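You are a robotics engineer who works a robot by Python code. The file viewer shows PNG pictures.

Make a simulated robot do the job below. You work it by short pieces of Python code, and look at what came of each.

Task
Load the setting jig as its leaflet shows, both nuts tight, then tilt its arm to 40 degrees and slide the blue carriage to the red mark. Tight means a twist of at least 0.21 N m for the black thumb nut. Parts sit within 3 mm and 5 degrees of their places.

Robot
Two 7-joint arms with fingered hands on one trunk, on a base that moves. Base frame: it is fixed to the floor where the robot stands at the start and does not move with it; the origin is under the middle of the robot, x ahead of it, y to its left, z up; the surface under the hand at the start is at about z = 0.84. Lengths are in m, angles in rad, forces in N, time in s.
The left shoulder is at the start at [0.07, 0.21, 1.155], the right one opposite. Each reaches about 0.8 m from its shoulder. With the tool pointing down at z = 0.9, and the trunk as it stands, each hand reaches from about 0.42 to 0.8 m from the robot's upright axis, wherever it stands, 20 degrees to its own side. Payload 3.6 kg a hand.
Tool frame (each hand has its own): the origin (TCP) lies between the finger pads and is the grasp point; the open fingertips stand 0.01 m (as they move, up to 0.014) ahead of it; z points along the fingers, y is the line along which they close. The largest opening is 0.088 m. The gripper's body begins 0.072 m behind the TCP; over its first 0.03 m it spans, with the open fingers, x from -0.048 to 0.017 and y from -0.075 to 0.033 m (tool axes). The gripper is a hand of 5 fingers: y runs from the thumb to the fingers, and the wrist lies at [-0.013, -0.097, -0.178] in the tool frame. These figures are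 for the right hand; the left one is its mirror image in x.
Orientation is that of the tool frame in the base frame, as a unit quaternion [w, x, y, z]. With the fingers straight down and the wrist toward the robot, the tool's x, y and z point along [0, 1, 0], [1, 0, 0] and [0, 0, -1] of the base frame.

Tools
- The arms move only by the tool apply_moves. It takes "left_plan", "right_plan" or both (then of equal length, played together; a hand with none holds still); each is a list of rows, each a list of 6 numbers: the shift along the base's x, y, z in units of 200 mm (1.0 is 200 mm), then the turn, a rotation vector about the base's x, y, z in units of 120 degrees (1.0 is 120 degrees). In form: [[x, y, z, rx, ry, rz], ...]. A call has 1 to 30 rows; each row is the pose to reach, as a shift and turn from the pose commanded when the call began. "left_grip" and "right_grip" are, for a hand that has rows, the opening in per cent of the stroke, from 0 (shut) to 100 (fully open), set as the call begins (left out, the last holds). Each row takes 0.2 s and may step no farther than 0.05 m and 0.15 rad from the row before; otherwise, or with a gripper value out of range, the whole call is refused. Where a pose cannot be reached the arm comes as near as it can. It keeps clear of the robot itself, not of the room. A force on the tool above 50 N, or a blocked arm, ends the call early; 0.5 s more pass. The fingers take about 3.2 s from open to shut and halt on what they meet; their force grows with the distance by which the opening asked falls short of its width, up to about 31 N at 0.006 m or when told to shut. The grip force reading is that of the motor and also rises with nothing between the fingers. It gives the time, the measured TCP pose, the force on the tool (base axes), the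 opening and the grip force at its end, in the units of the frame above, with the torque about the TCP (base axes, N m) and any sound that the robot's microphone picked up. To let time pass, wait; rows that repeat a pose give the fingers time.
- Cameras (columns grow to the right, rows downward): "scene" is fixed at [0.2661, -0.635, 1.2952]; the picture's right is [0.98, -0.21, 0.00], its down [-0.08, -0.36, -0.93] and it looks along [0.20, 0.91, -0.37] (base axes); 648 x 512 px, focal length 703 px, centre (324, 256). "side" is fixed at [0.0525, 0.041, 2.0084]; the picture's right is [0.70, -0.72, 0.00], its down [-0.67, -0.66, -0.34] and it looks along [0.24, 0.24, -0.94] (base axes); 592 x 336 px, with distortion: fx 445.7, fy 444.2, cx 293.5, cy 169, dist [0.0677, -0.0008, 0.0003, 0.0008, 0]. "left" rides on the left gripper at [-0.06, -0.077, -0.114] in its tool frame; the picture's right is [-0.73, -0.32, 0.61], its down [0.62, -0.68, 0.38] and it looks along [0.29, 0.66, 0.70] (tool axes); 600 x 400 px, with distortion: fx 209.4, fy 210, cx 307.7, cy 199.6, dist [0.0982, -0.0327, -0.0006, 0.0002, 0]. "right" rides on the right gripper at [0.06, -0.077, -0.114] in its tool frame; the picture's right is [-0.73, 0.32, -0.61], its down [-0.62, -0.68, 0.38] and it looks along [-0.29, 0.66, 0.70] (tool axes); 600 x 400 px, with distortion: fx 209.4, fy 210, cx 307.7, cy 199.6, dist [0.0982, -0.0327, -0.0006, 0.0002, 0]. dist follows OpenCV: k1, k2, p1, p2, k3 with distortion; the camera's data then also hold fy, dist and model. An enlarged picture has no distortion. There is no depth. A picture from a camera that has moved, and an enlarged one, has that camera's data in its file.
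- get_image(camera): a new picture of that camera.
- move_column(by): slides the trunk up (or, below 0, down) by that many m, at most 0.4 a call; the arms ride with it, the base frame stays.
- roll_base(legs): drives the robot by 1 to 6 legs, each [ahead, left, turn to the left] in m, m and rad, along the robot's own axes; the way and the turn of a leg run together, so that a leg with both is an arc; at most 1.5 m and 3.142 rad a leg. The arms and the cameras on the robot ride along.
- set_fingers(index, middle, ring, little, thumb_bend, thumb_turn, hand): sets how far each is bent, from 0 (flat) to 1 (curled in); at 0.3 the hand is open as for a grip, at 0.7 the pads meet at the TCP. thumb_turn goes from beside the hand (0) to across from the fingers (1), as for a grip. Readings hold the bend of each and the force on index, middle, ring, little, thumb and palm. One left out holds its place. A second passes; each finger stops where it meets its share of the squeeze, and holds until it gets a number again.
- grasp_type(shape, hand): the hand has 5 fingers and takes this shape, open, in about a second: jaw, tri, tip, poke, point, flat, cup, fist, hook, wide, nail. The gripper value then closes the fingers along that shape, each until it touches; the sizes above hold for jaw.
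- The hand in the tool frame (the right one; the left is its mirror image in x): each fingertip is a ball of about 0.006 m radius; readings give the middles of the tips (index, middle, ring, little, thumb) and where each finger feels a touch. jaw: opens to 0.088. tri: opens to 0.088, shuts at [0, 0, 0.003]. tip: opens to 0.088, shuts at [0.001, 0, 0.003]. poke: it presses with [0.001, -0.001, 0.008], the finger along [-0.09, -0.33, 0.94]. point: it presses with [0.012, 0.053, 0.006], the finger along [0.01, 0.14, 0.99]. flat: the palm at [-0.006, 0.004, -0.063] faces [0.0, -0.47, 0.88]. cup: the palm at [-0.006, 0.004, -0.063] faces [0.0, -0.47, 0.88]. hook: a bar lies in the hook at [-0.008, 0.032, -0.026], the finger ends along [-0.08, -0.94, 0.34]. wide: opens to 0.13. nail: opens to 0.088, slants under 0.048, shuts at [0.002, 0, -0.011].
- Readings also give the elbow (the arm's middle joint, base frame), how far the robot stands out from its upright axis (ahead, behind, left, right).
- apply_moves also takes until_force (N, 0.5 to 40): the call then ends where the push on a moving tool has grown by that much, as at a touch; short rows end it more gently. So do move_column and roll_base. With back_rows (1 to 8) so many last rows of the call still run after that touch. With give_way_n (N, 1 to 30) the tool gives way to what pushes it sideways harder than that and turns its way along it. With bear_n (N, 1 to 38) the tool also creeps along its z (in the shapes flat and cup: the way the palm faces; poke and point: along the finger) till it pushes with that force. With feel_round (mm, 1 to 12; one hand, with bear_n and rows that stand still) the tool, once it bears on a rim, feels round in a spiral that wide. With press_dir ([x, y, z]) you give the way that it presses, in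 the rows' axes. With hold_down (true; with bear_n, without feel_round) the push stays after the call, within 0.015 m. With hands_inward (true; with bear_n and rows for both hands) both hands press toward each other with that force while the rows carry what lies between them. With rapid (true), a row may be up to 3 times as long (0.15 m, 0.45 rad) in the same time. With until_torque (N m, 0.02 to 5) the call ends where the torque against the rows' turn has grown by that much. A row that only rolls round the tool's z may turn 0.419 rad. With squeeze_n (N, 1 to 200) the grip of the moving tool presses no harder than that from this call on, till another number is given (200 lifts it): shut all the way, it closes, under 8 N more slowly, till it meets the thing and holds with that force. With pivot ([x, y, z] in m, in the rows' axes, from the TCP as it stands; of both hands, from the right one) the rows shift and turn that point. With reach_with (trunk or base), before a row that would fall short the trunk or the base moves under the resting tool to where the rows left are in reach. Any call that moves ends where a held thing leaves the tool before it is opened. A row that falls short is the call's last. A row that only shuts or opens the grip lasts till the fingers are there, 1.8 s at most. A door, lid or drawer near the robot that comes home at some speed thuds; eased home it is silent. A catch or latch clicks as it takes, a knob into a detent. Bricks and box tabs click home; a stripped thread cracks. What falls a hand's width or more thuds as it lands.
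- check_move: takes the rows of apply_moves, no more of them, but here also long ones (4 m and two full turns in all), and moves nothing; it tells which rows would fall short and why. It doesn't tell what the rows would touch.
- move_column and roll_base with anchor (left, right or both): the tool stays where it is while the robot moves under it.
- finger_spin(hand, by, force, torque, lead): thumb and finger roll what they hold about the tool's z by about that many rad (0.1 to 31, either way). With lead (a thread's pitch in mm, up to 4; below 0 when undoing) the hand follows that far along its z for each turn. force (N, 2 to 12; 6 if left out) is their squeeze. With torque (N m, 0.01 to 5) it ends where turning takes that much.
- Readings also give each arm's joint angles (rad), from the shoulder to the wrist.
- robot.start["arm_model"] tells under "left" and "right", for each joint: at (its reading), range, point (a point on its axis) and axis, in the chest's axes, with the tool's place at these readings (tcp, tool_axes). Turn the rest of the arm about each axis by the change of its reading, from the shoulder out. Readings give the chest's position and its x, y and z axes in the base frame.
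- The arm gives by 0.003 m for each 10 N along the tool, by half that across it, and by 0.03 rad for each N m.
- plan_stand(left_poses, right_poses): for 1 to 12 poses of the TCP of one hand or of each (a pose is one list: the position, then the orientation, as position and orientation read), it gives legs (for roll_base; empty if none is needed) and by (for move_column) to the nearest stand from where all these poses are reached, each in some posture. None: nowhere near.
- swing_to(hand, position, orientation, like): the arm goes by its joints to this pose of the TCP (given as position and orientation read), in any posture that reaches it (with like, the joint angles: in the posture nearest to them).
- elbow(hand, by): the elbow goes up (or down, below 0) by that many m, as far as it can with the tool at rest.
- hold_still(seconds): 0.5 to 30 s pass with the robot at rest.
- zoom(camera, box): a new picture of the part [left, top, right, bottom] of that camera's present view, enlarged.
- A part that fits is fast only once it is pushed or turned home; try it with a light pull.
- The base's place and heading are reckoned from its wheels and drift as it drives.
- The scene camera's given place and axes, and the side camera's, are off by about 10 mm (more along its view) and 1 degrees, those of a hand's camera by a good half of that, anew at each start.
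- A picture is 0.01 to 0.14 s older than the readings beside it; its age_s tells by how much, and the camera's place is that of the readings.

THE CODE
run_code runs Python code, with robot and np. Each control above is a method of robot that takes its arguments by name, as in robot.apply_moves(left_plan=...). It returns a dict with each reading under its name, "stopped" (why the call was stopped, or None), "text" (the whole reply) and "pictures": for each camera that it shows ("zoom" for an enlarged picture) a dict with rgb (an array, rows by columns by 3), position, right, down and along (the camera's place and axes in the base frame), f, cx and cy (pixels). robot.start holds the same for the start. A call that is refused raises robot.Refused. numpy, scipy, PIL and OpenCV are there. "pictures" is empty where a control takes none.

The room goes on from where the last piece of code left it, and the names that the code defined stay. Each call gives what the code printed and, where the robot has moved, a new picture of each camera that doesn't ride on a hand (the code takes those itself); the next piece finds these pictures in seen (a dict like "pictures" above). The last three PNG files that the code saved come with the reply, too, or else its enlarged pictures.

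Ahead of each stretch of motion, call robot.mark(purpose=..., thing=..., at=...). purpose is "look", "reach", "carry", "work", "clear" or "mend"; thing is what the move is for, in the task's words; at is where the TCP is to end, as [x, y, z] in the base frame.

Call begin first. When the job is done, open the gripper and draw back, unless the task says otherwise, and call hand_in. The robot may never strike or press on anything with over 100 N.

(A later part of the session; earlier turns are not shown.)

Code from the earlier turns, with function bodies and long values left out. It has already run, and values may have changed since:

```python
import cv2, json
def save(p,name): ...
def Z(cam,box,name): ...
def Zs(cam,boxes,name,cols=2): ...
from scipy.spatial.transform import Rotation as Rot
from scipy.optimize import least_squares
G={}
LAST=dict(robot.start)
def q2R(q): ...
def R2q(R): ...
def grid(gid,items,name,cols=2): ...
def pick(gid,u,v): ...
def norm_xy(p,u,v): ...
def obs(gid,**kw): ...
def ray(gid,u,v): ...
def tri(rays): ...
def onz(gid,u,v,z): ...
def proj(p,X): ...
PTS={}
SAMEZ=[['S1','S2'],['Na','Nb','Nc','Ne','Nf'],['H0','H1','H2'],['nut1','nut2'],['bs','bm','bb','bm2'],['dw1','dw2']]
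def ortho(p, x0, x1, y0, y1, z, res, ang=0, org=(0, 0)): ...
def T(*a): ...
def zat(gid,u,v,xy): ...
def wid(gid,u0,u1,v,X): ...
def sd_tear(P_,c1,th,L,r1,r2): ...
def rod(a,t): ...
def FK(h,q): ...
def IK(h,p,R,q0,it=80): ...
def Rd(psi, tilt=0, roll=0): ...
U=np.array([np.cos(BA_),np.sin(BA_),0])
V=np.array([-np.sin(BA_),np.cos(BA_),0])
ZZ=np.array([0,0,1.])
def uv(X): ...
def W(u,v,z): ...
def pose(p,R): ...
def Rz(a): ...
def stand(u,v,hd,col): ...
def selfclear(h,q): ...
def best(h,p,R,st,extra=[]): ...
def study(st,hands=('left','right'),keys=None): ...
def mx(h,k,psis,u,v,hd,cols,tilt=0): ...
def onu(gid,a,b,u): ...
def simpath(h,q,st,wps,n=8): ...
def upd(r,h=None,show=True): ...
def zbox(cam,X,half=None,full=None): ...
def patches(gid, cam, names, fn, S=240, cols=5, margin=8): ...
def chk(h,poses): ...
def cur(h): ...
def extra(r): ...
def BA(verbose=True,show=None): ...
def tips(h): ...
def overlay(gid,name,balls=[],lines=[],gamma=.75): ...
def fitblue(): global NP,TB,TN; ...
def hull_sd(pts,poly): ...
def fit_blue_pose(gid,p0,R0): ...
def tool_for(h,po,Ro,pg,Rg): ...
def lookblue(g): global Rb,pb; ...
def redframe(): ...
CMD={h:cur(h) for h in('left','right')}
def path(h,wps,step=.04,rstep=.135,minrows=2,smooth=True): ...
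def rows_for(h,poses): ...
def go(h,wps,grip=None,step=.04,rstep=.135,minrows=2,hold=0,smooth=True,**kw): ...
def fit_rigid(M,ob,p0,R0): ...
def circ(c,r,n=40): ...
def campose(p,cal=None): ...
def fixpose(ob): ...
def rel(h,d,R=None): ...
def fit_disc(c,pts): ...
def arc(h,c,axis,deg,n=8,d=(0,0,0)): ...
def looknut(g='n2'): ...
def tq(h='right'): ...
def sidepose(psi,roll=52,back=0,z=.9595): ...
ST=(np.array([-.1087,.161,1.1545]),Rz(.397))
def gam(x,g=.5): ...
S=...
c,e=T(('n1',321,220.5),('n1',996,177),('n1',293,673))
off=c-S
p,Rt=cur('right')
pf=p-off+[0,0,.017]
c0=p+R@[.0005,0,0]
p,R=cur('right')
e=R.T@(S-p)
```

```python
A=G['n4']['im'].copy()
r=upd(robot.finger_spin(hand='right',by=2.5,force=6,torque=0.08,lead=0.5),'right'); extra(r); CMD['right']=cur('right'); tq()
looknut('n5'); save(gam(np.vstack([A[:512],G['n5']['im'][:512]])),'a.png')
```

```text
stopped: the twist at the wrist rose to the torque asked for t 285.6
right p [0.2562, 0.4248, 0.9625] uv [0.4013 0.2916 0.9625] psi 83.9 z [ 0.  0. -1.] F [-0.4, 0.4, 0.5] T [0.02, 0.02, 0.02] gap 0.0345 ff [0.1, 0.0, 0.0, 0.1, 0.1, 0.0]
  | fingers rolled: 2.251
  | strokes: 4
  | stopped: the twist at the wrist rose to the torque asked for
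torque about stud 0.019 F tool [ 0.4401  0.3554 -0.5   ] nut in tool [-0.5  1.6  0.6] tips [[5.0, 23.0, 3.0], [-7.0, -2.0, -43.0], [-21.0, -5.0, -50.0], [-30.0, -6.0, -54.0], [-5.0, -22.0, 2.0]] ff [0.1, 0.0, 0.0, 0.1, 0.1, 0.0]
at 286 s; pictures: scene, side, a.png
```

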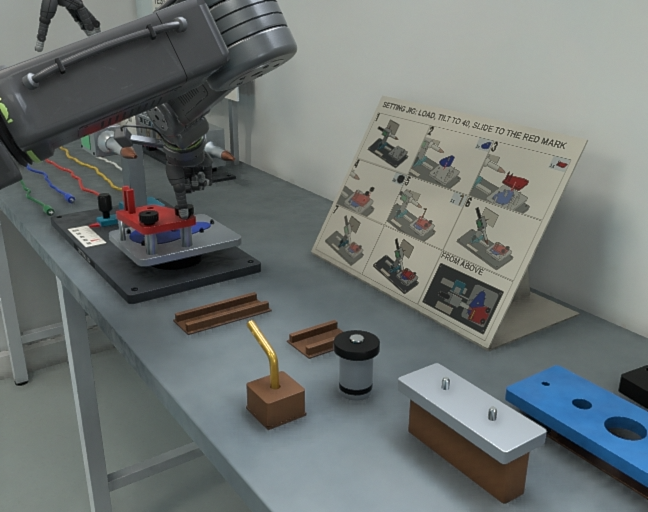

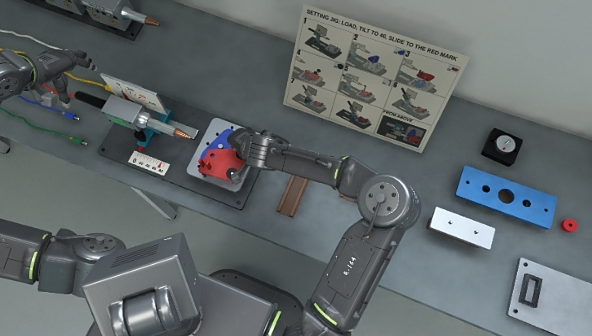

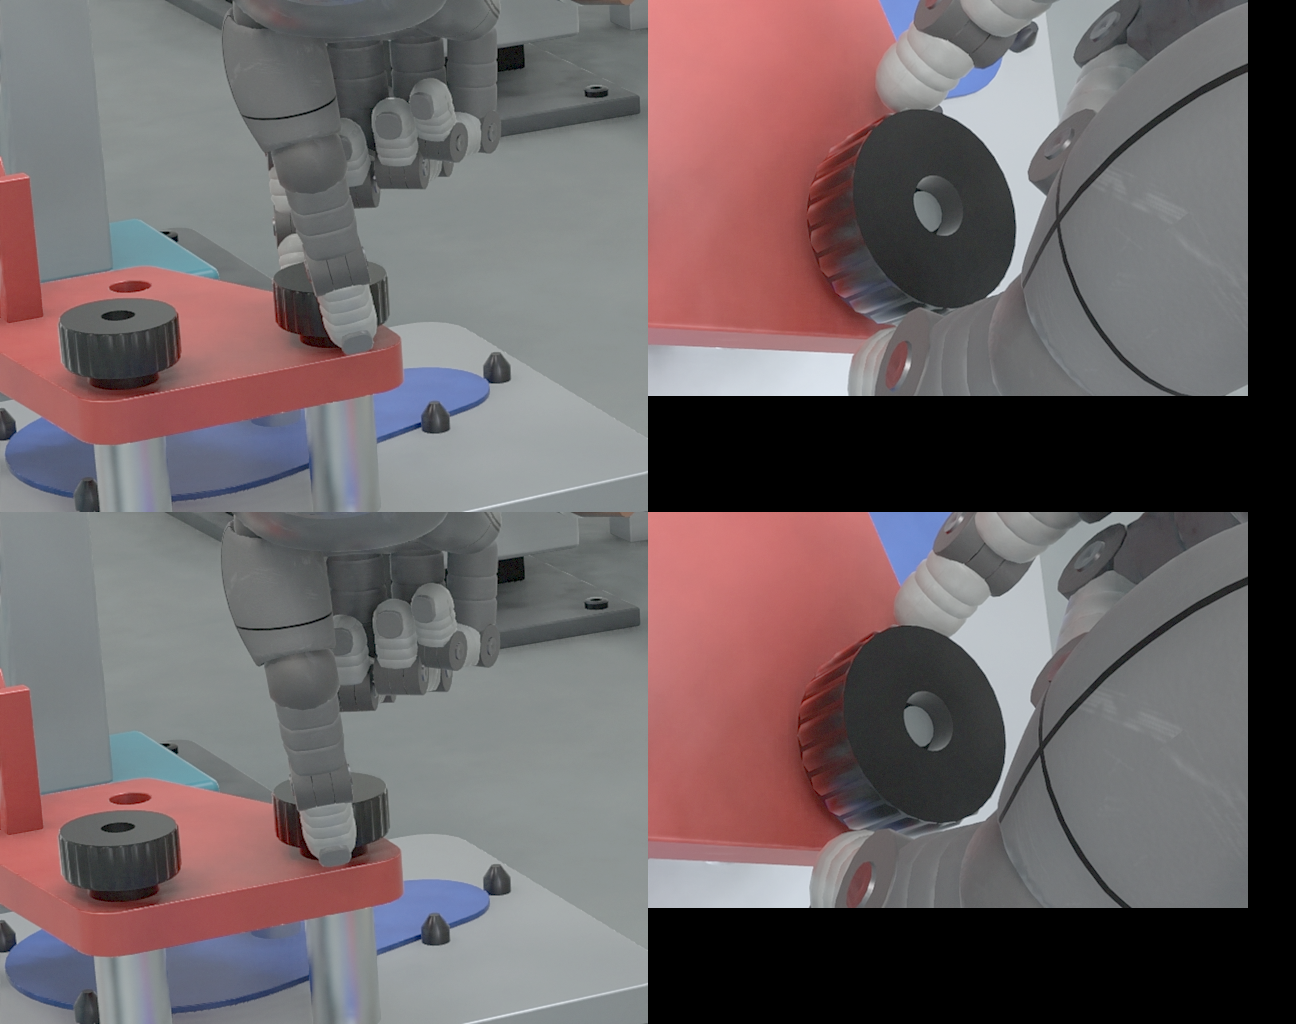

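```python
p1,R1=sidepose(138,-47,back=.0007,z=.9585)
r=go('right',[(np.r_[S[:2],.962],Rd(100,0,-8)),(p1,R1)],grip=45,hold=1); tq(); print(LAST['right_elbow'])
looknut('n5')
```

```text
stopped: None t 288.3
right p [0.2543, 0.4263, 0.9585] uv [0.4001 0.2937 0.9585] psi 138.1 z [ 0.49   0.544 -0.681] F [0.1, 1.4, -1.0] T [-0.03, 0.02, 0.03] gap 0.0402 ff [0.1, 0.0, 0.1, 0.0, 0.0, 0.1]
  | right joints allow a turn about the tool's z of: [2.269, -0.873]
rows 12 err uv mm [-1.3  1.5 -1.2] q [1.791, 0.398, -2.014, 2.082, 0.538, -0.387, 0.169] chest [-0.1089, 0.1603, 1.1545]
torque about stud 0.026 F tool [-0.0241  0.8622  1.492 ] nut in tool [-3.7 -1.9 -1. ] tips [[-0.0, 26.0, 3.0], [-7.0, -2.0, -39.0], [-21.0, -6.0, -47.0], [-31.0, -7.0, -52.0], [-0.0, -27.0, 2.0]] ff [0.1, 0.0, 0.1, 0.0, 0.0, 0.1]
[0.3377, 0.0167, 1.2051]
at 288 s; pictures: scene, side, a.png
```

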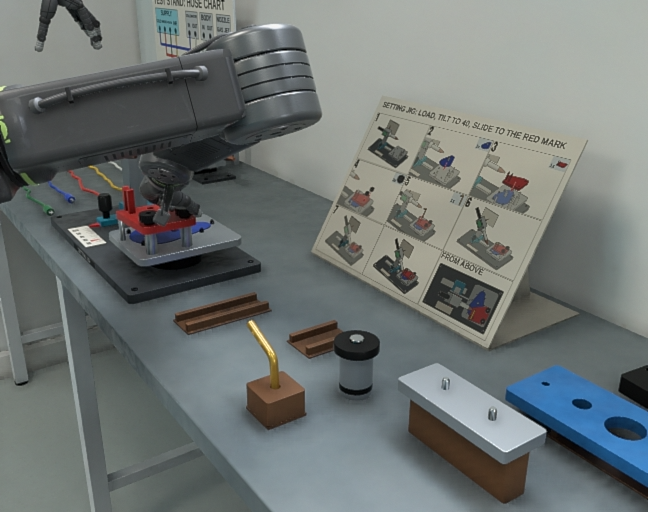

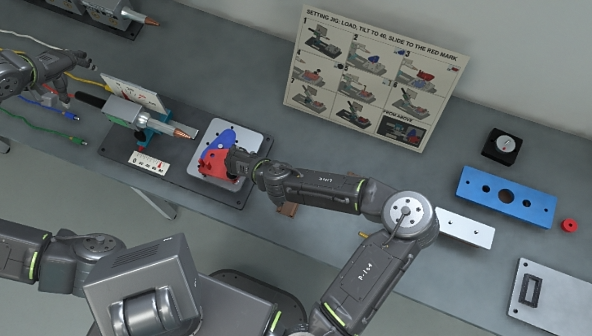

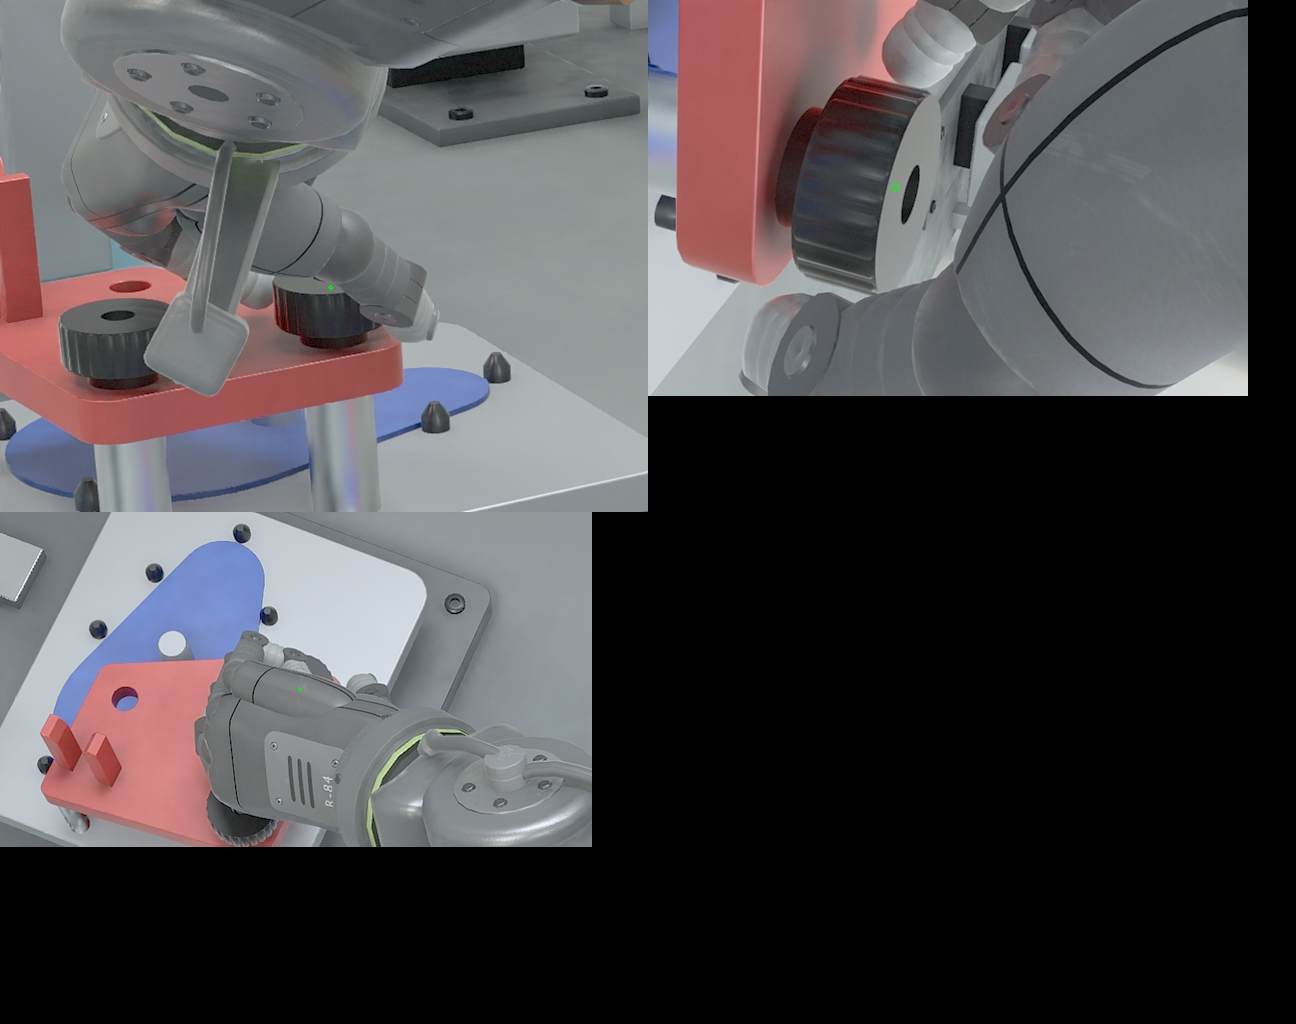

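```python
r=go('right',[(p1+[0,0,.0008],R1)],grip=0,squeeze_n=24,minrows=1,hold=4); tq(); print(r.get('right_touch'))
if min(LAST['right_finger forces'][0],LAST['right_finger forces'][4])>15:
    r=go('right',arc('right',S,ZZ,-26),rstep=.04,until_torque=.31); tq(); print(r.get('right_touch'))
looknut('n7')
```

```text
stopped: None t 289.9
right p [0.2586, 0.4274, 0.9594] uv [0.4045 0.2931 0.9594] psi 137.9 z [ 0.491  0.543 -0.681] F [1.2, 0.3, 0.4] T [0.01, 0.0, -0.02] gap 0.0222 ff [22.0, 0.0, 0.0, 0.0, 22.7, 0.1]
  | right joints allow a turn about the tool's z of: [2.269, -0.873]
rows 5 err uv mm [ 3.1  0.8 -1.1] q [1.798, 0.398, -2.016, 2.08, 0.545, -0.382, 0.168] chest [-0.1087, 0.1602, 1.1545]
torque about stud -0.021 F tool [-0.9926 -0.6888  0.4799] nut in tool [-0.5  0.6 -3.1] tips [[1.0, 16.0, 4.0], [-8.0, -3.0, -44.0], [-21.0, -6.0, -50.0], [-29.0, -7.0, -55.0], [-0.0, -17.0, 1.0]] ff [22.0, 0.0, 0.0, 0.0, 22.7, 0.1]
[[0.0012, 0.0155, 0.0032], None, None, None, [0.0006, -0.0142, 0.0018]]
stopped: None t 294.2
right p [0.2565, 0.4266, 0.96] uv [0.4023 0.2932 0.96  ] psi 112.2 z [ 0.677  0.275 -0.683] F [-1.4, 3.1, 0.0] T [0.05, 0.03, 0.31] gap 0.0204 ff [24.9, 0.0, 0.1, 0.0, 21.4, 0.0]
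  | right joints allow a turn about the tool's z of: [0.524, -2.094]
rows 13 err uv mm [-0.3  0.6 -0. ] q [1.665, 0.284, -1.862, 2.154, 0.443, -1.014, 0.483] chest [-0.11, 0.1613, 1.1515]
torque about stud 0.309 F tool [ 0.0808  3.3992 -0.0945] nut in tool [-1.6 -0.4 -1.1] tips [[1.0, 16.0, 4.0], [-7.0, -2.0, -49.0], [-21.0, -3.0, -55.0], [-31.0, -5.0, -59.0], [-1.0, -17.0, 2.0]] ff [24.9, 0.0, 0.1, 0.0, 21.4, 0.0]
[[-0.0007, 0.0139, 0.0028], None, None, None, [0.0001, -0.0139, 0.0017]]
at 294 s; pictures: scene, side, a.png
```

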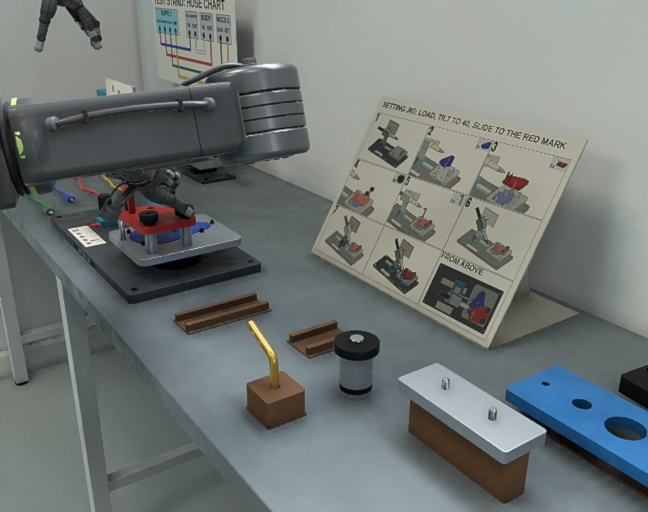

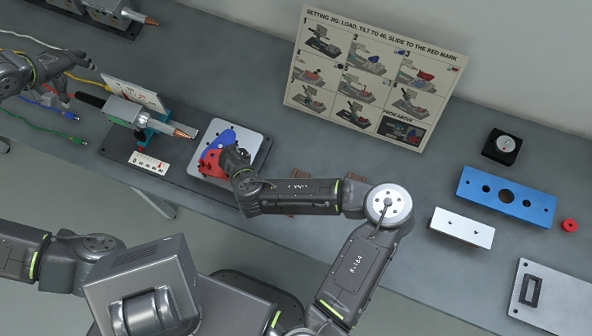

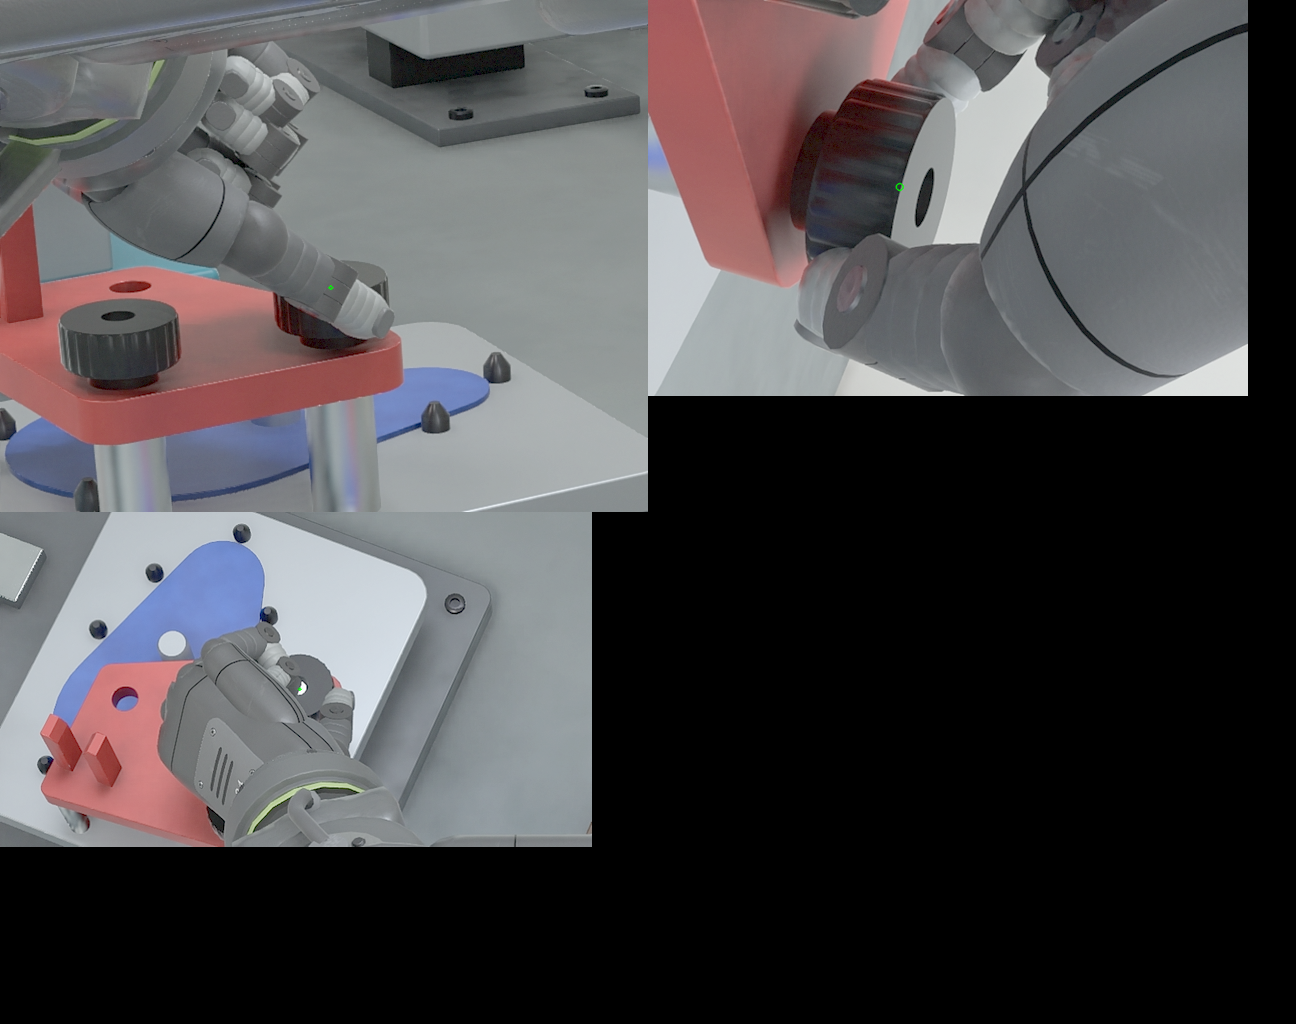

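```python
robot.mark(purpose='clear',thing='black thumb nut',at=(S+W(-.01,-.01,.04)).tolist())
r=upd(robot.apply_moves(right_plan=[[0]*6],right_grip=48),'right'); tq()
B=PTS['blk']
grid('p1',[zbox('scene',B+W(0,.02,.025))],None)
def brassmask(im):
    h=cv2.cvtColor(im,cv2.COLOR_RGB2HSV); m=(h[...,0]>=16)&(h[...,0]<=35)&((h[...,1]>120)|((h[...,2]>200)&(h[...,1]>20)))|(im.min(2)>225)
    m=cv2.morphologyEx(m.astype(np.uint8),cv2.MORPH_CLOSE,np.ones((5,5),np.uint8)); return m
def pinline(x,n=12):
    # x: corner(3), rotvec(3), arm length, bend radius, rise of the arm ; local: shaft along -z, arm along +x
    L,rb,ri=x[6:9]; a=np.pi/2-ri; t=rb*np.tan(a/2); th=np.linspace(0,a,n)
    Pp=np.r_[[[0,0,-.075]],np.c_[rb-rb*np.cos(th),0*th,-t+rb*np.sin(th)],[[L*np.cos(ri),0,L*np.sin(ri)]]]
    return Pp@Rot.from_rotvec(x[3:6]).as_matrix().T+x[:3]
def raypoly(o,D,Pl):
    best=np.full(len(D),9.)
    for a,b in zip(Pl[:-1],Pl[1:]):
        A=(a-o)-(D@(a-o))[:,None]*D; E=(b-a)-(D@(b-a))[:,None]*D
        t=np.clip(-(A*E).sum(1)/(E*E).sum(1),0,1); best=np.minimum(best,np.linalg.norm(A+t[:,None]*E,axis=1))
    return best
def rays_of(p,pts):
    o,R=campose(p); D=np.array([np.r_[norm_xy(p,u+.5,v+.5),1] for u,v in pts])@R.T; return o,D/np.linalg.norm(D,axis=1)[:,None]
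def fit_pin(pics,x0,free=range(9),rad=.0049,prior=None):
    data=[]
    for p in pics:
        m=brassmask(p['rgb']); cs=[c[:,0] for c in cv2.findContours(m,cv2.RETR_EXTERNAL,cv2.CHAIN_APPROX_NONE)[0] if cv2.contourArea(c)>150]
        if not cs: continue
        c=np.vstack(cs)[::3]; o,D=rays_of(p,c); k=raypoly(o,D,pinline(x0))<.014; data.append((o,D[k]))
    free=list(free)
    def f(y):
        x=np.array(x0,float); x[free]=y; Pl=pinline(x)
        return np.concatenate([(raypoly(o,D,Pl)-rad)*4000 for o,D in data])
    y=np.array(x0,float)[free]
    for loss in('soft_l1','cauchy','arctan'): s=least_squares(f,y,loss=loss,x_scale=np.array([1,1,1,20,20,20,1,1,20])[free]*1e-3); y=s.x
    x=np.array(x0,float); x[free]=y; R=Rot.from_rotvec(x[3:6]).as_matrix()
    print('corner',x[:3],uv(x[:3]),'arm az %.1f'%np.degrees(np.arctan2(R[1,0],R[0,0])),'shaft up',uv(R[:,2]),x[6:],'med',np.median(np.abs(s.fun))/4); return x
x0=np.r_[B[:2],.924,0,0,np.radians(113),.055,.012,.05]
XP=fit_pin([G['p1']['ps'][0],G['g4']['ps'][0],G['r5']['full']],x0,free=[0,1,2,3,4,5,7,8])
en=T(('g3',182,80),('g4',89,50))[0]; print('end',uv(en),np.linalg.norm(en-XP[:3])); XP[6]=np.linalg.norm(en-XP[:3])
G['p2']=dict(ps=[dict(G['p1']['ps'][0],off=(0,0)),dict(G['r5']['full'],off=(648,0))],im=np.zeros((512,1248,3),np.uint8))
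G['p2']['im'][:,:648]=G['p1']['ps'][0]['rgb']; G['p2']['im'][:400,648:]=G['r5']['full']['rgb']
overlay('p2','a.png',[(q,.005) for q in pinline(XP)[[0,1,6,12,13]]],[pinline(XP)])
HJ,e=T(('j1',284.5,215),('j1',861,127),('j1',517,765)); print('hole',HJ,uv(HJ),e)
FA=T(('j1',137,86),('j1',787,154))[0]; FB=T(('j1',163,106),('j1',832,174))[0]; print(uv(FA),uv(FB))
```

```text
stopped: None t 295.8
right p [0.257, 0.4267, 0.9606] uv [0.4028 0.2931 0.9606] psi 111.8 z [ 0.679  0.269 -0.683] F [-0.7, 0.4, -1.1] T [0.05, -0.01, 0.01] gap 0.0419 ff [0.0, 0.0, 0.1, 0.1, 0.0, 0.0]
torque about stud 0.010 F tool [1.1445 0.6343 0.3845] nut in tool [-0.8 -0.3 -1.1] tips [[0.0, 28.0, 4.0], [-7.0, -3.0, -40.0], [-21.0, -6.0, -47.0], [-31.0, -7.0, -53.0], [0.0, -28.0, 3.0]] ff [0.0, 0.0, 0.1, 0.1, 0.0, 0.0]
corner [0.3452 0.0352 0.9074] [ 0.3317 -0.1019  0.9074] arm az 114.1 shaft up [0.0515 0.0892 0.9947] [0.055  0.018  0.4441] med 0.4058901265071085
end [ 0.3299 -0.0522  0.9304] 0.05485403394392277
hole [0.203  0.482  0.9473] [0.3746 0.3651 0.9473] [np.float64(0.23), np.float64(0.33), np.float64(0.28)]
[0.3405 0.3746 0.9871] [0.3398 0.3535 0.9868]
at 296 s; pictures: scene, side, a.png
```

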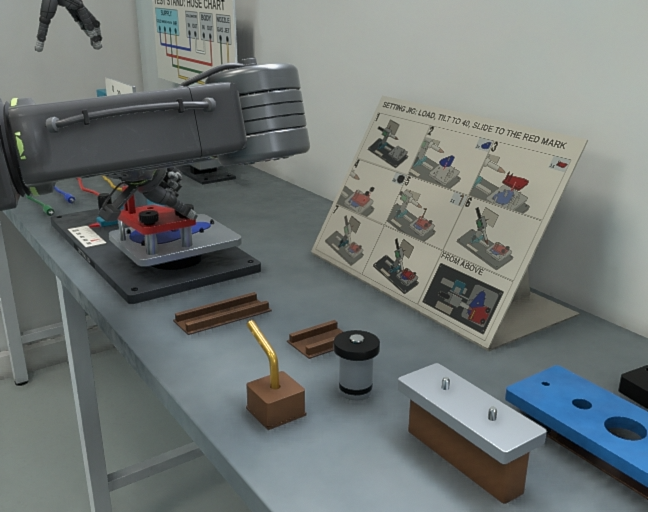

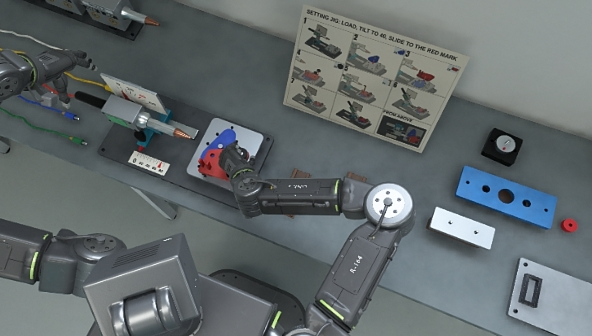

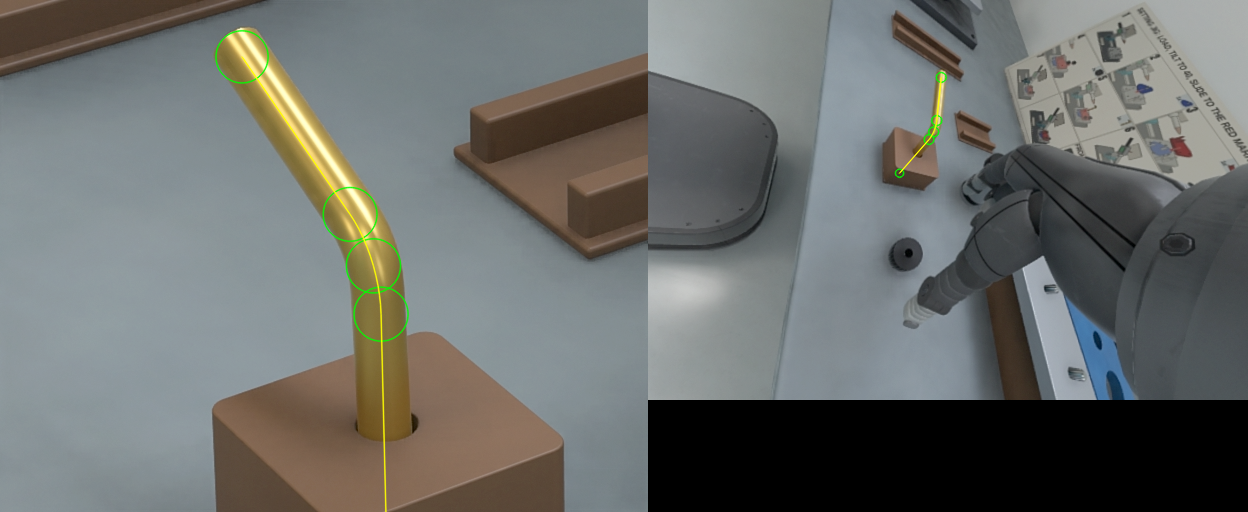

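```python
print('nozzle',uv(T(('g7',455,402),('g7',1066,647))[0]))
def Rpin(psi,roll,tilt): return Rd(psi,0,roll)@rod([1,0,0],-np.radians(tilt))
for col in (0,.1,.17,.24):
    st=(ST[0]+[0,0,col],ST[1])
    for roll,tilt in [(25,10),(25,0),(15,8),(10,0),(0,0)]:
        out=[]
        for p,a in [(W(.331,-.09,.916),24),(W(.331,-.09,.96),24),(W(.362,.365,1.025),113),(W(.362,.365,.975),113)]:
            m,q=best('right',p,Rpin(a,roll,tilt),st,[LAST['right_joint angles']]); out.append('%.2f'%m+('' if q is None else ' ez%.2f'%(st[0]+st[1]@FK('right',q)[3][3])[2]))
        print(col,roll,tilt,out)
```

```text
nozzle [0.3736 0.4076 1.0239]
0 25 10 ['0.04 ez0.97', '-1.00', '0.39 ez1.12', '0.43 ez1.09']
0 25 0 ['0.12 ez1.02', '0.08 ez1.04', '0.27 ez1.16', '0.31 ez1.12']
0 15 8 ['-1.00', '-1.00', '0.46 ez1.15', '0.52 ez1.12']
0 10 0 ['0.01 ez1.07', '-1.00', '0.41 ez1.18', '0.46 ez1.15']
0 0 0 ['-1.00', '-1.00', '0.49 ez1.20', '0.50 ez1.16']
0.1 25 10 ['0.24 ez1.06', '0.14 ez1.06', '0.47 ez1.16', '0.49 ez1.14']
0.1 25 0 ['0.29 ez1.24', '0.20 ez1.10', '0.35 ez1.19', '0.37 ez1.16']
0.1 15 8 ['0.17 ez1.06', '0.08 ez1.08', '0.54 ez1.19', '0.53 ez1.16']
0.1 10 0 ['0.17 ez1.11', '0.09 ez1.14', '0.47 ez1.22', '0.46 ez1.18']
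0.1 0 0 ['0.12 ez1.12', '0.03 ez1.19', '0.49 ez1.23', '0.48 ez1.19']
0.17 25 10 ['0.44 ez1.26', '0.31 ez1.29', '0.49 ez1.19', '0.45 ez1.17']
0.17 25 0 ['0.47 ez1.27', '0.35 ez1.29', '0.38 ez1.22', '0.36 ez1.19']
0.17 15 8 ['0.37 ez1.26', '0.24 ez1.13', '0.52 ez1.22', '0.49 ez1.19']
0.17 10 0 ['0.35 ez1.26', '0.23 ez1.15', '0.46 ez1.24', '0.44 ez1.21']
0.17 0 0 ['0.30 ez1.25', '0.18 ez1.16', '0.48 ez1.25', '0.46 ez1.21']
0.24 25 10 ['0.55 ez1.26', '0.53 ez1.31', '0.43 ez1.23', '0.36 ez1.21']
0.24 25 0 ['0.70 ez1.28', '0.55 ez1.32', '0.34 ez1.25', '0.26 ez1.23']
0.24 15 8 ['0.60 ez1.28', '0.45 ez1.31', '0.48 ez1.25', '0.42 ez1.22']
0.24 10 0 ['0.57 ez1.29', '0.43 ez1.32', '0.42 ez1.27', '0.38 ez1.24']
0.24 0 0 ['0.52 ez1.28', '0.37 ez1.30', '0.45 ez1.27', '0.42 ez1.24']
at 296 s; pictures: none, as the robot has not moved
```

```python
grid('k1',[('left',[300,110,480,230]),('left',[310,190,490,310]),('left',[400,235,540,328]),('side',[66,66,165,122]),('side',[90,85,189,141]),('side',[100,125,199,181])],None); overlay('k1','a.png',gamma=.7)
```

```text
at 296 s; pictures: a.png
```

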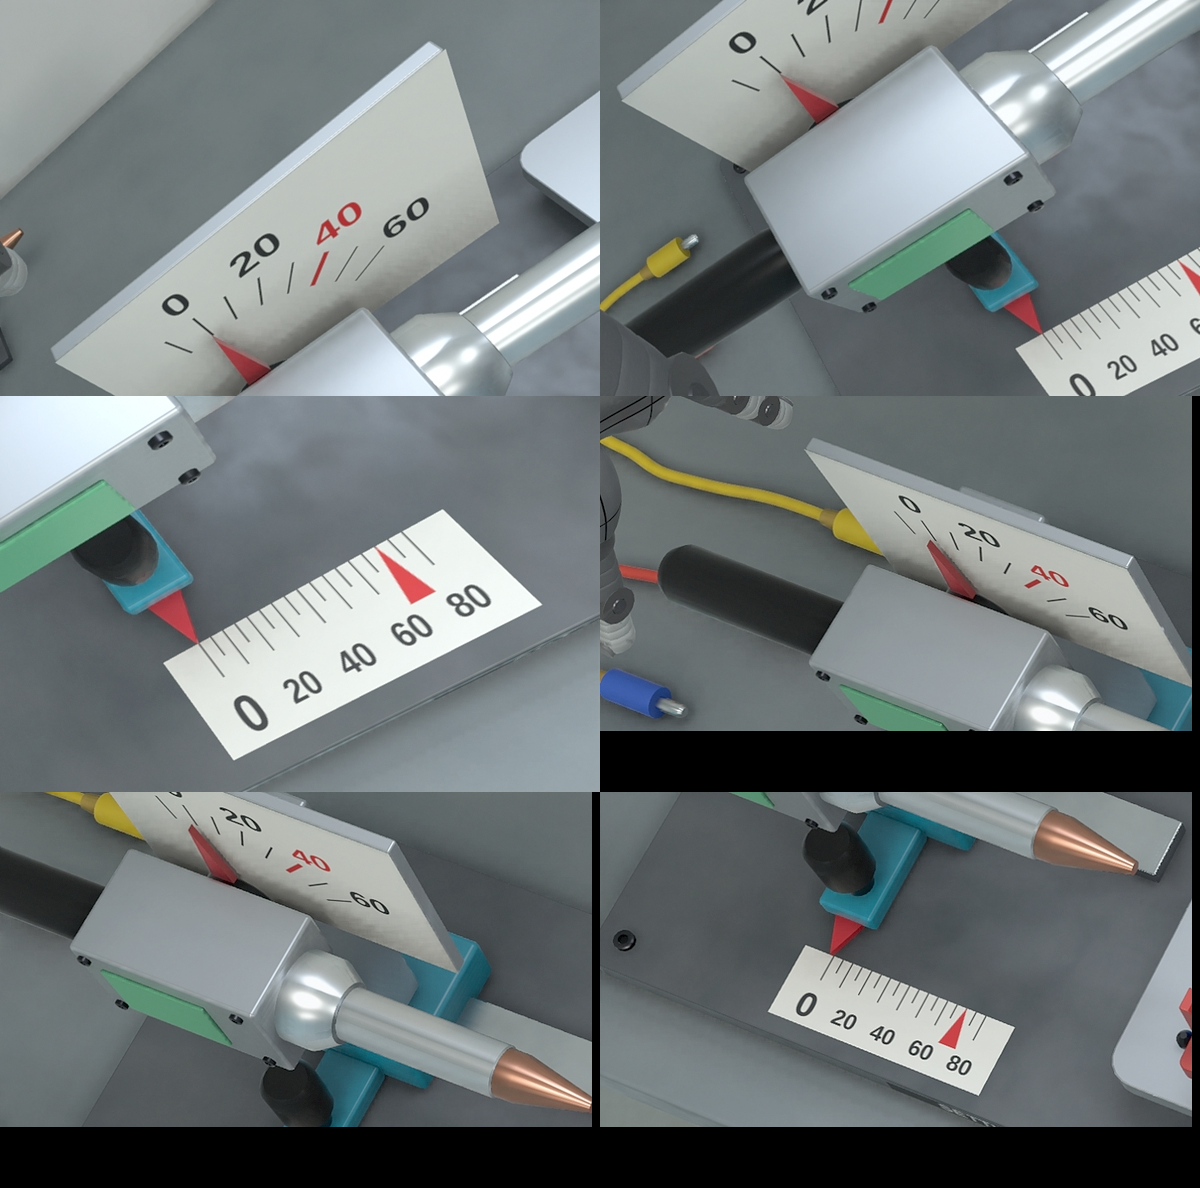

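```python
obs('k1',sTL=[(622,98),(806,449)],sTR=[(443,50),(1128,567)],sBR=[(499,223),(455,972)],t40i=[(313,285),(288,872)],t60i=[(356,280),(328,899)],hs1=[(1014,179),(236,1020)],hs2=[(828,294),(83,962)],hs3=[(1037,207),(268,1063)],hs4=[(869,308),(121,1005)],cA=[(163,662),(806,945)],cB=[(443,510),(1014,1027)],cC=[(542,604),(979,1095)],cD=[(234,760),(768,1012)])
obs('g9',sTL=(244,41),sTR=(391,90),sBR=(420,403),t40i=(338,241),t60i=(355,292),hs1=(167,329),hs2=(102,294),hs3=(181,451),hs4=(117,410))
obs('g7',cA=(872,306),cB=(985,408),cC=(864,433),cD=(755,325))
SAMEZ+= [['cA','cB','cC','cD'],['sTL','sTR']]
BA(show=['S1','S2','blk'])
for k in ['sTL','sTR','sBR','t40i','t60i','hs1','hs2','hs3','hs4','cA','cB','cC','cD']: print(k,uv(PTS[k]))
print('box centre',uv(np.mean([PTS['hs%d'%i] for i in(1,2,3,4)],0)))
us=np.mean([uv(PTS[k])[0] for k in('sTL','sTR','sBR')])
tk=[((192,352),(165,342)),((214,335),(193,318)),((236,319),(225,297)),((260,305),(263,279)),((286,293),(294,263)),((313,285),(326,253)),((336,281),(357,247)),((356,280),(384,247))]
TI=np.array([onu('k1',*a,us)[1:] for a,b in tk]); TO=np.array([onu('k1',*b,us)[1:] for a,b in tk]); an=np.radians(np.arange(-10,61,10))
s=least_squares(lambda x:np.r_[(x[:2]+x[2]*np.c_[-np.sin(an),np.cos(an)]-TI).ravel(),(x[:2]+x[3]*np.c_[-np.sin(an),np.cos(an)]-TO).ravel()],[.55,1.02,.06,.07]); print('dial centre',s.x,np.abs(s.fun).max())
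print('pointer',uv(T(('k1',779,72),('k1',932,542),('g9',286,175))[0]))
print('nozzle',uv(T(('g7',455,402),('g7',1066,647))[0]))
print('handle',[uv(onz('k1',a,b,1.024)) for a,b in [(690,545),(668,592),(842,598),(820,652),(660,565)]])
print('knob top',T(('g7',973,116),('k1',831,851)),uv(T(('g7',973,116),('k1',831,851))[0]))
kk=T(('g7',973,116),('k1',831,851))[0]; print(zat('g7',981,208,kk),wid('g7',935,1021,165,kk),zat('g7',986,257,kk))
print('ptr',uv(T(('g7',884,304),('k1',197,644),('k1',831,952))[0]),'mark',uv(T(('g7',950,385),('k1',379,547),('k1',965,1008))[0]),'zero',uv(onz('k1',197,643,PTS['cA'][2])))
HJ,e=T(('j1',284.5,215),('j1',861,127),('j1',517,765)); print('hole',HJ,uv(HJ),e)
FA=T(('j1',137,86),('j1',787,154))[0]; FB=T(('j1',163,106),('j1',832,174))[0]; print(uv(FA),uv(FB))
```

```text
scene [-0.7 -5.1 -8.6] [-0.33 -0.85 -0.61]
side [ 5.2  4.1 -5.3] [ 0.18 -0.33 -0.73]
left [-0.9 -4.2  6.2] [-0.15 -0.   -0.43]
right [ 2.8  2.8 -2.2] [-0.32 -0.16  0.09]
odo [ 0.0007  0.0002 -0.0041]
S1 [0.2038 0.4038 0.9617] [0.2 0.3 0.6]
S2 [0.2569 0.4263 0.9619] [0.3 0.3 0.6]
blk [0.3451 0.031  0.8745] [0.3 0.5 0.7]
rms 0.5394562069089487
big g5 dw2 [ 2.  -1.2]
big r1 knob [-1.4 -1.6]
left [-0.   0.  -0.2 -0.2 -0.1 -1.1] left [ 0.   0.  -0.  -0.1  0.2  0.1] left [-0.  -0.1  0.2  0.2 -0.   0.8] right [ 0.1  0.7 -0.3 -0.9  0.2  0. ] right [ 0.2 -0.2  0.2  1.   0.5 -0.3] right [-0.7 -0.3  0.1  0.6 -0.7  0.7] right [ 0.2 -0.1  0.1 -0.6  0.4  0.4] right [0.1 0.1 0.3 0.2 0.2 0.6] right [ 0.1 -0.  -0.  -0.7  0.5  0.4] right [ 0.1  0.  -0.4  0.5 -0.  -1.6] right [-0.5  0.1 -0.  -0.1 -1.5 -0.4] 
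sTL [0.4056 0.6252 1.1233]
sTR [0.4065 0.4863 1.1234]
sBR [0.4057 0.4863 1.0246]
t40i [0.4055 0.5495 1.0667]
t60i [0.4056 0.5371 1.0519]
hs1 [0.3464 0.5494 1.0442]
hs2 [0.3462 0.6198 1.0439]
hs3 [0.3462 0.5494 1.0039]
hs4 [0.3461 0.6195 1.004 ]
cA [0.3327 0.6    0.8562]
cB [0.3328 0.4904 0.8562]
cC [0.2971 0.49   0.8562]
cD [0.2964 0.6    0.8564]
box centre [0.3462 0.5845 1.024 ]
dial centre [0.5859 1.0225 0.0564 0.0716] 0.0018587586994647243
pointer [0.4028 0.585  1.0838]
nozzle [0.3735 0.4076 1.0239]
handle [array([0.3851, 0.7155, 1.024 ]), array([0.3622, 0.7123, 1.024 ]), array([0.3873, 0.6431, 1.024 ]), array([0.3617, 0.6387, 1.024 ]), array([0.372 , 0.7222, 1.024 ])]
knob top (array([0.1096, 0.6762, 0.9179]), [np.float64(1.42), np.float64(1.42)]) [0.3641 0.5802 0.9179]
[0.1102 0.6762 0.8882] 0.02559186557554565 [0.11   0.6762 0.872 ]
ptr [0.3325 0.5854 0.8608] mark [0.3317 0.5152 0.8567] zero [0.3329 0.5858 0.8562]
hole [0.2029 0.4818 0.9474] [0.3744 0.3649 0.9474] [np.float64(0.16), np.float64(0.2), np.float64(0.17)]
[0.3405 0.3745 0.9871] [0.3398 0.3535 0.9869]
at 296 s; pictures: none, as the robot has not moved
```

```python
PV=W(.3735,.585,1.024)
def handlepose(a,r=.108,roll0=-40): 
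    D=rod(U,np.radians(a)); return PV+D@(V*r),D@Rd(22.9,0,roll0)
for col in (0,.1,.17):
    st=(ST[0]+[0,0,col],ST[1]); out=[]
    for p,R in [handlepose(0),handlepose(20),handlepose(40)]+[(W(.365,v,.904),Rd(a,0,45)) for a in(-67,-90) for v in(.585,.515)]:
        m,q=best('left',p,R,st,[LAST['left_joint angles']]); out.append('%.2f'%m+('' if q is None else ' ez%.2f'%(st[0]+st[1]@FK('left',q)[3][3])[2]))
    print(col,out)
print(uv(handlepose(40)[0]))
XP=fit_pin([G['p1']['ps'][0],G['g4']['ps'][0],G['r5']['full']],XP,free=[0,1,2,3,4,5,7,8])
robot.mark(purpose='reach',thing='brass pin',at=W(.331,-.09,.916).tolist())
r=upd(robot.move_column(by=0.17)); extra(r)
for h in CMD: CMD[h]=cur(h)
Rp=Rpin(23.5,24,10)
wps=[(W(.37,.08,1.06),Rd(70,0,-10)),(W(.331,-.09,.916)-Rp[:,2]*.055,Rp)]
print(robot.check_move(right_plan=rows_for('right',wps+[(W(.331,-.09,.916),Rp),(W(.331,-.09,.96),Rp),(W(.36,.25,1.04),Rpin(113,28,10)),(W(.362,.365,1.025),Rpin(113,28,10)),(W(.362,.365,.975),Rpin(113,28,10))]))['text'])
```

```text
0 ['0.31 ez1.16', '0.38 ez1.20', '0.44 ez1.25', '0.47 ez1.13', '0.32 ez1.15', '0.29 ez1.14', '0.36 ez1.15']
0.1 ['0.28 ez1.24', '0.62 ez1.28', '0.52 ez1.32', '0.71 ez1.25', '0.52 ez1.23', '0.48 ez1.21', '0.31 ez1.09']
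0.17 ['0.30 ez1.20', '0.66 ez1.33', '0.53 ez1.37', '0.79 ez1.28', '0.71 ez1.26', '0.50 ez1.26', '0.29 ez1.17']
[0.3735 0.6677 1.0934]
corner [0.3451 0.0351 0.9076] [ 0.3316 -0.1019  0.9076] arm az 114.2 shaft up [0.05   0.0871 0.9949] [0.0549 0.0182 0.445 ] med 0.40789219684452505
stopped: None t 298.4
left p [0.0808, 0.6962, 1.3525] uv [0.3453 0.6099 1.3525] psi 22.8 z [-0.001 -0.002 -1.   ] F [0.0, -0.4, -0.4] T [-0.01, 0.0, 0.01] gap 0.0877 ff [0.0, 0.0, 0.0, 0.0, 0.0, 0.0]
right p [0.2578, 0.4263, 1.1299] uv [0.4034 0.2924 1.1299] psi 111.7 z [ 0.678  0.267 -0.685] F [-0.1, -0.1, 0.3] T [0.02, -0.03, 0.0] gap 0.0419 ff [0.0, 0.0, 0.0, 0.0, 0.0, 0.0]
every row is in reach
right fingertips at the last pose, as now bent (base frame): [[0.18, 0.502, 0.976], [0.217, 0.477, 1.007], [0.232, 0.479, 1.005], [0.243, 0.481, 1.006], [0.198, 0.45, 0.969]]
at 298 s; pictures: scene, side
```

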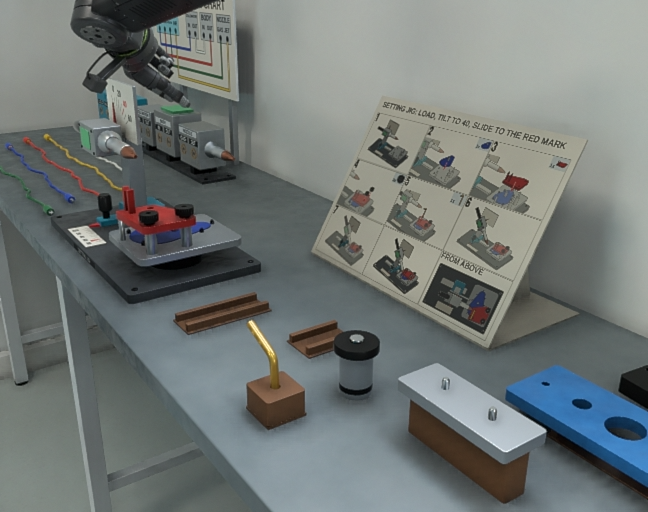

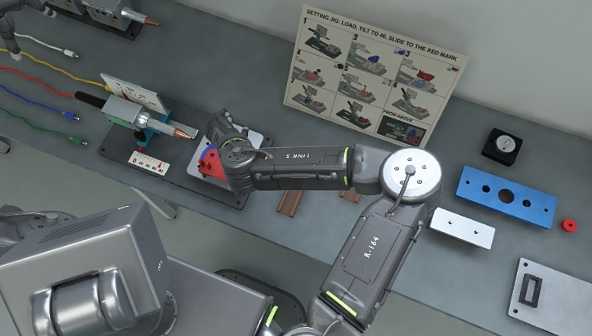

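```python
r=go('right',wps); print(LAST['right_elbow'])
r=upd(robot.grasp_type(shape='tri',hand='right'),'right')
def lookpin(g,X,cams=('scene','right','side')):
    grid(g,[zbox(c,X,{'right':110,'left':50}.get(c)) for c in cams],None); return G[g]['ps']
ps=lookpin('p3',XP[:3]+W(0,.01,0))
XP=fit_pin([G['p1']['ps'][0],G['g4']['ps'][0],G['r5']['full'],ps[1]],XP,free=[0,1,2,3,4,5,7,8])
overlay('p3','a.png',[(q,.005) for q in pinline(XP)[[0,1,6,12,13]]],[pinline(XP)])
```

```text
stopped: None t 302.7
right p [0.3392, 0.0206, 0.9664] uv [ 0.3205 -0.113   0.9664] psi 19.4 z [ 0.003  0.433 -0.902] F [0.1, -0.3, 0.3] T [0.0, 0.02, -0.03] gap 0.0416 ff [0.2, 0.0, 0.0, 0.1, 0.0, 0.1]
  | right joints allow a turn about the tool's z of: [1.92, 0.0]
rows 16 err uv mm [-1.2 -0.9  0.9] q [1.0, 1.618, -1.916, 2.213, -0.586, -0.361, 2.354] chest [-0.1093, 0.1589, 1.324]
[0.1587, -0.2921, 1.3088]
stopped: None t 303.6
right p [0.3393, 0.0207, 0.9666] uv [ 0.3206 -0.113   0.9666] psi 19.4 z [ 0.003  0.433 -0.902] F [0.2, 0.6, -0.9] T [0.0, 0.0, -0.01] gap 0.0868 ff [0.0, 0.0, 0.0, 0.1, 0.1, 0.0]
corner [0.345  0.0351 0.9078] [ 0.3315 -0.1019  0.9078] arm az 113.5 shaft up [0.0356 0.0686 0.997 ] [0.0549 0.0161 0.4192] med 0.42845909259020676
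at 304 s; pictures: scene, side, a.png
```

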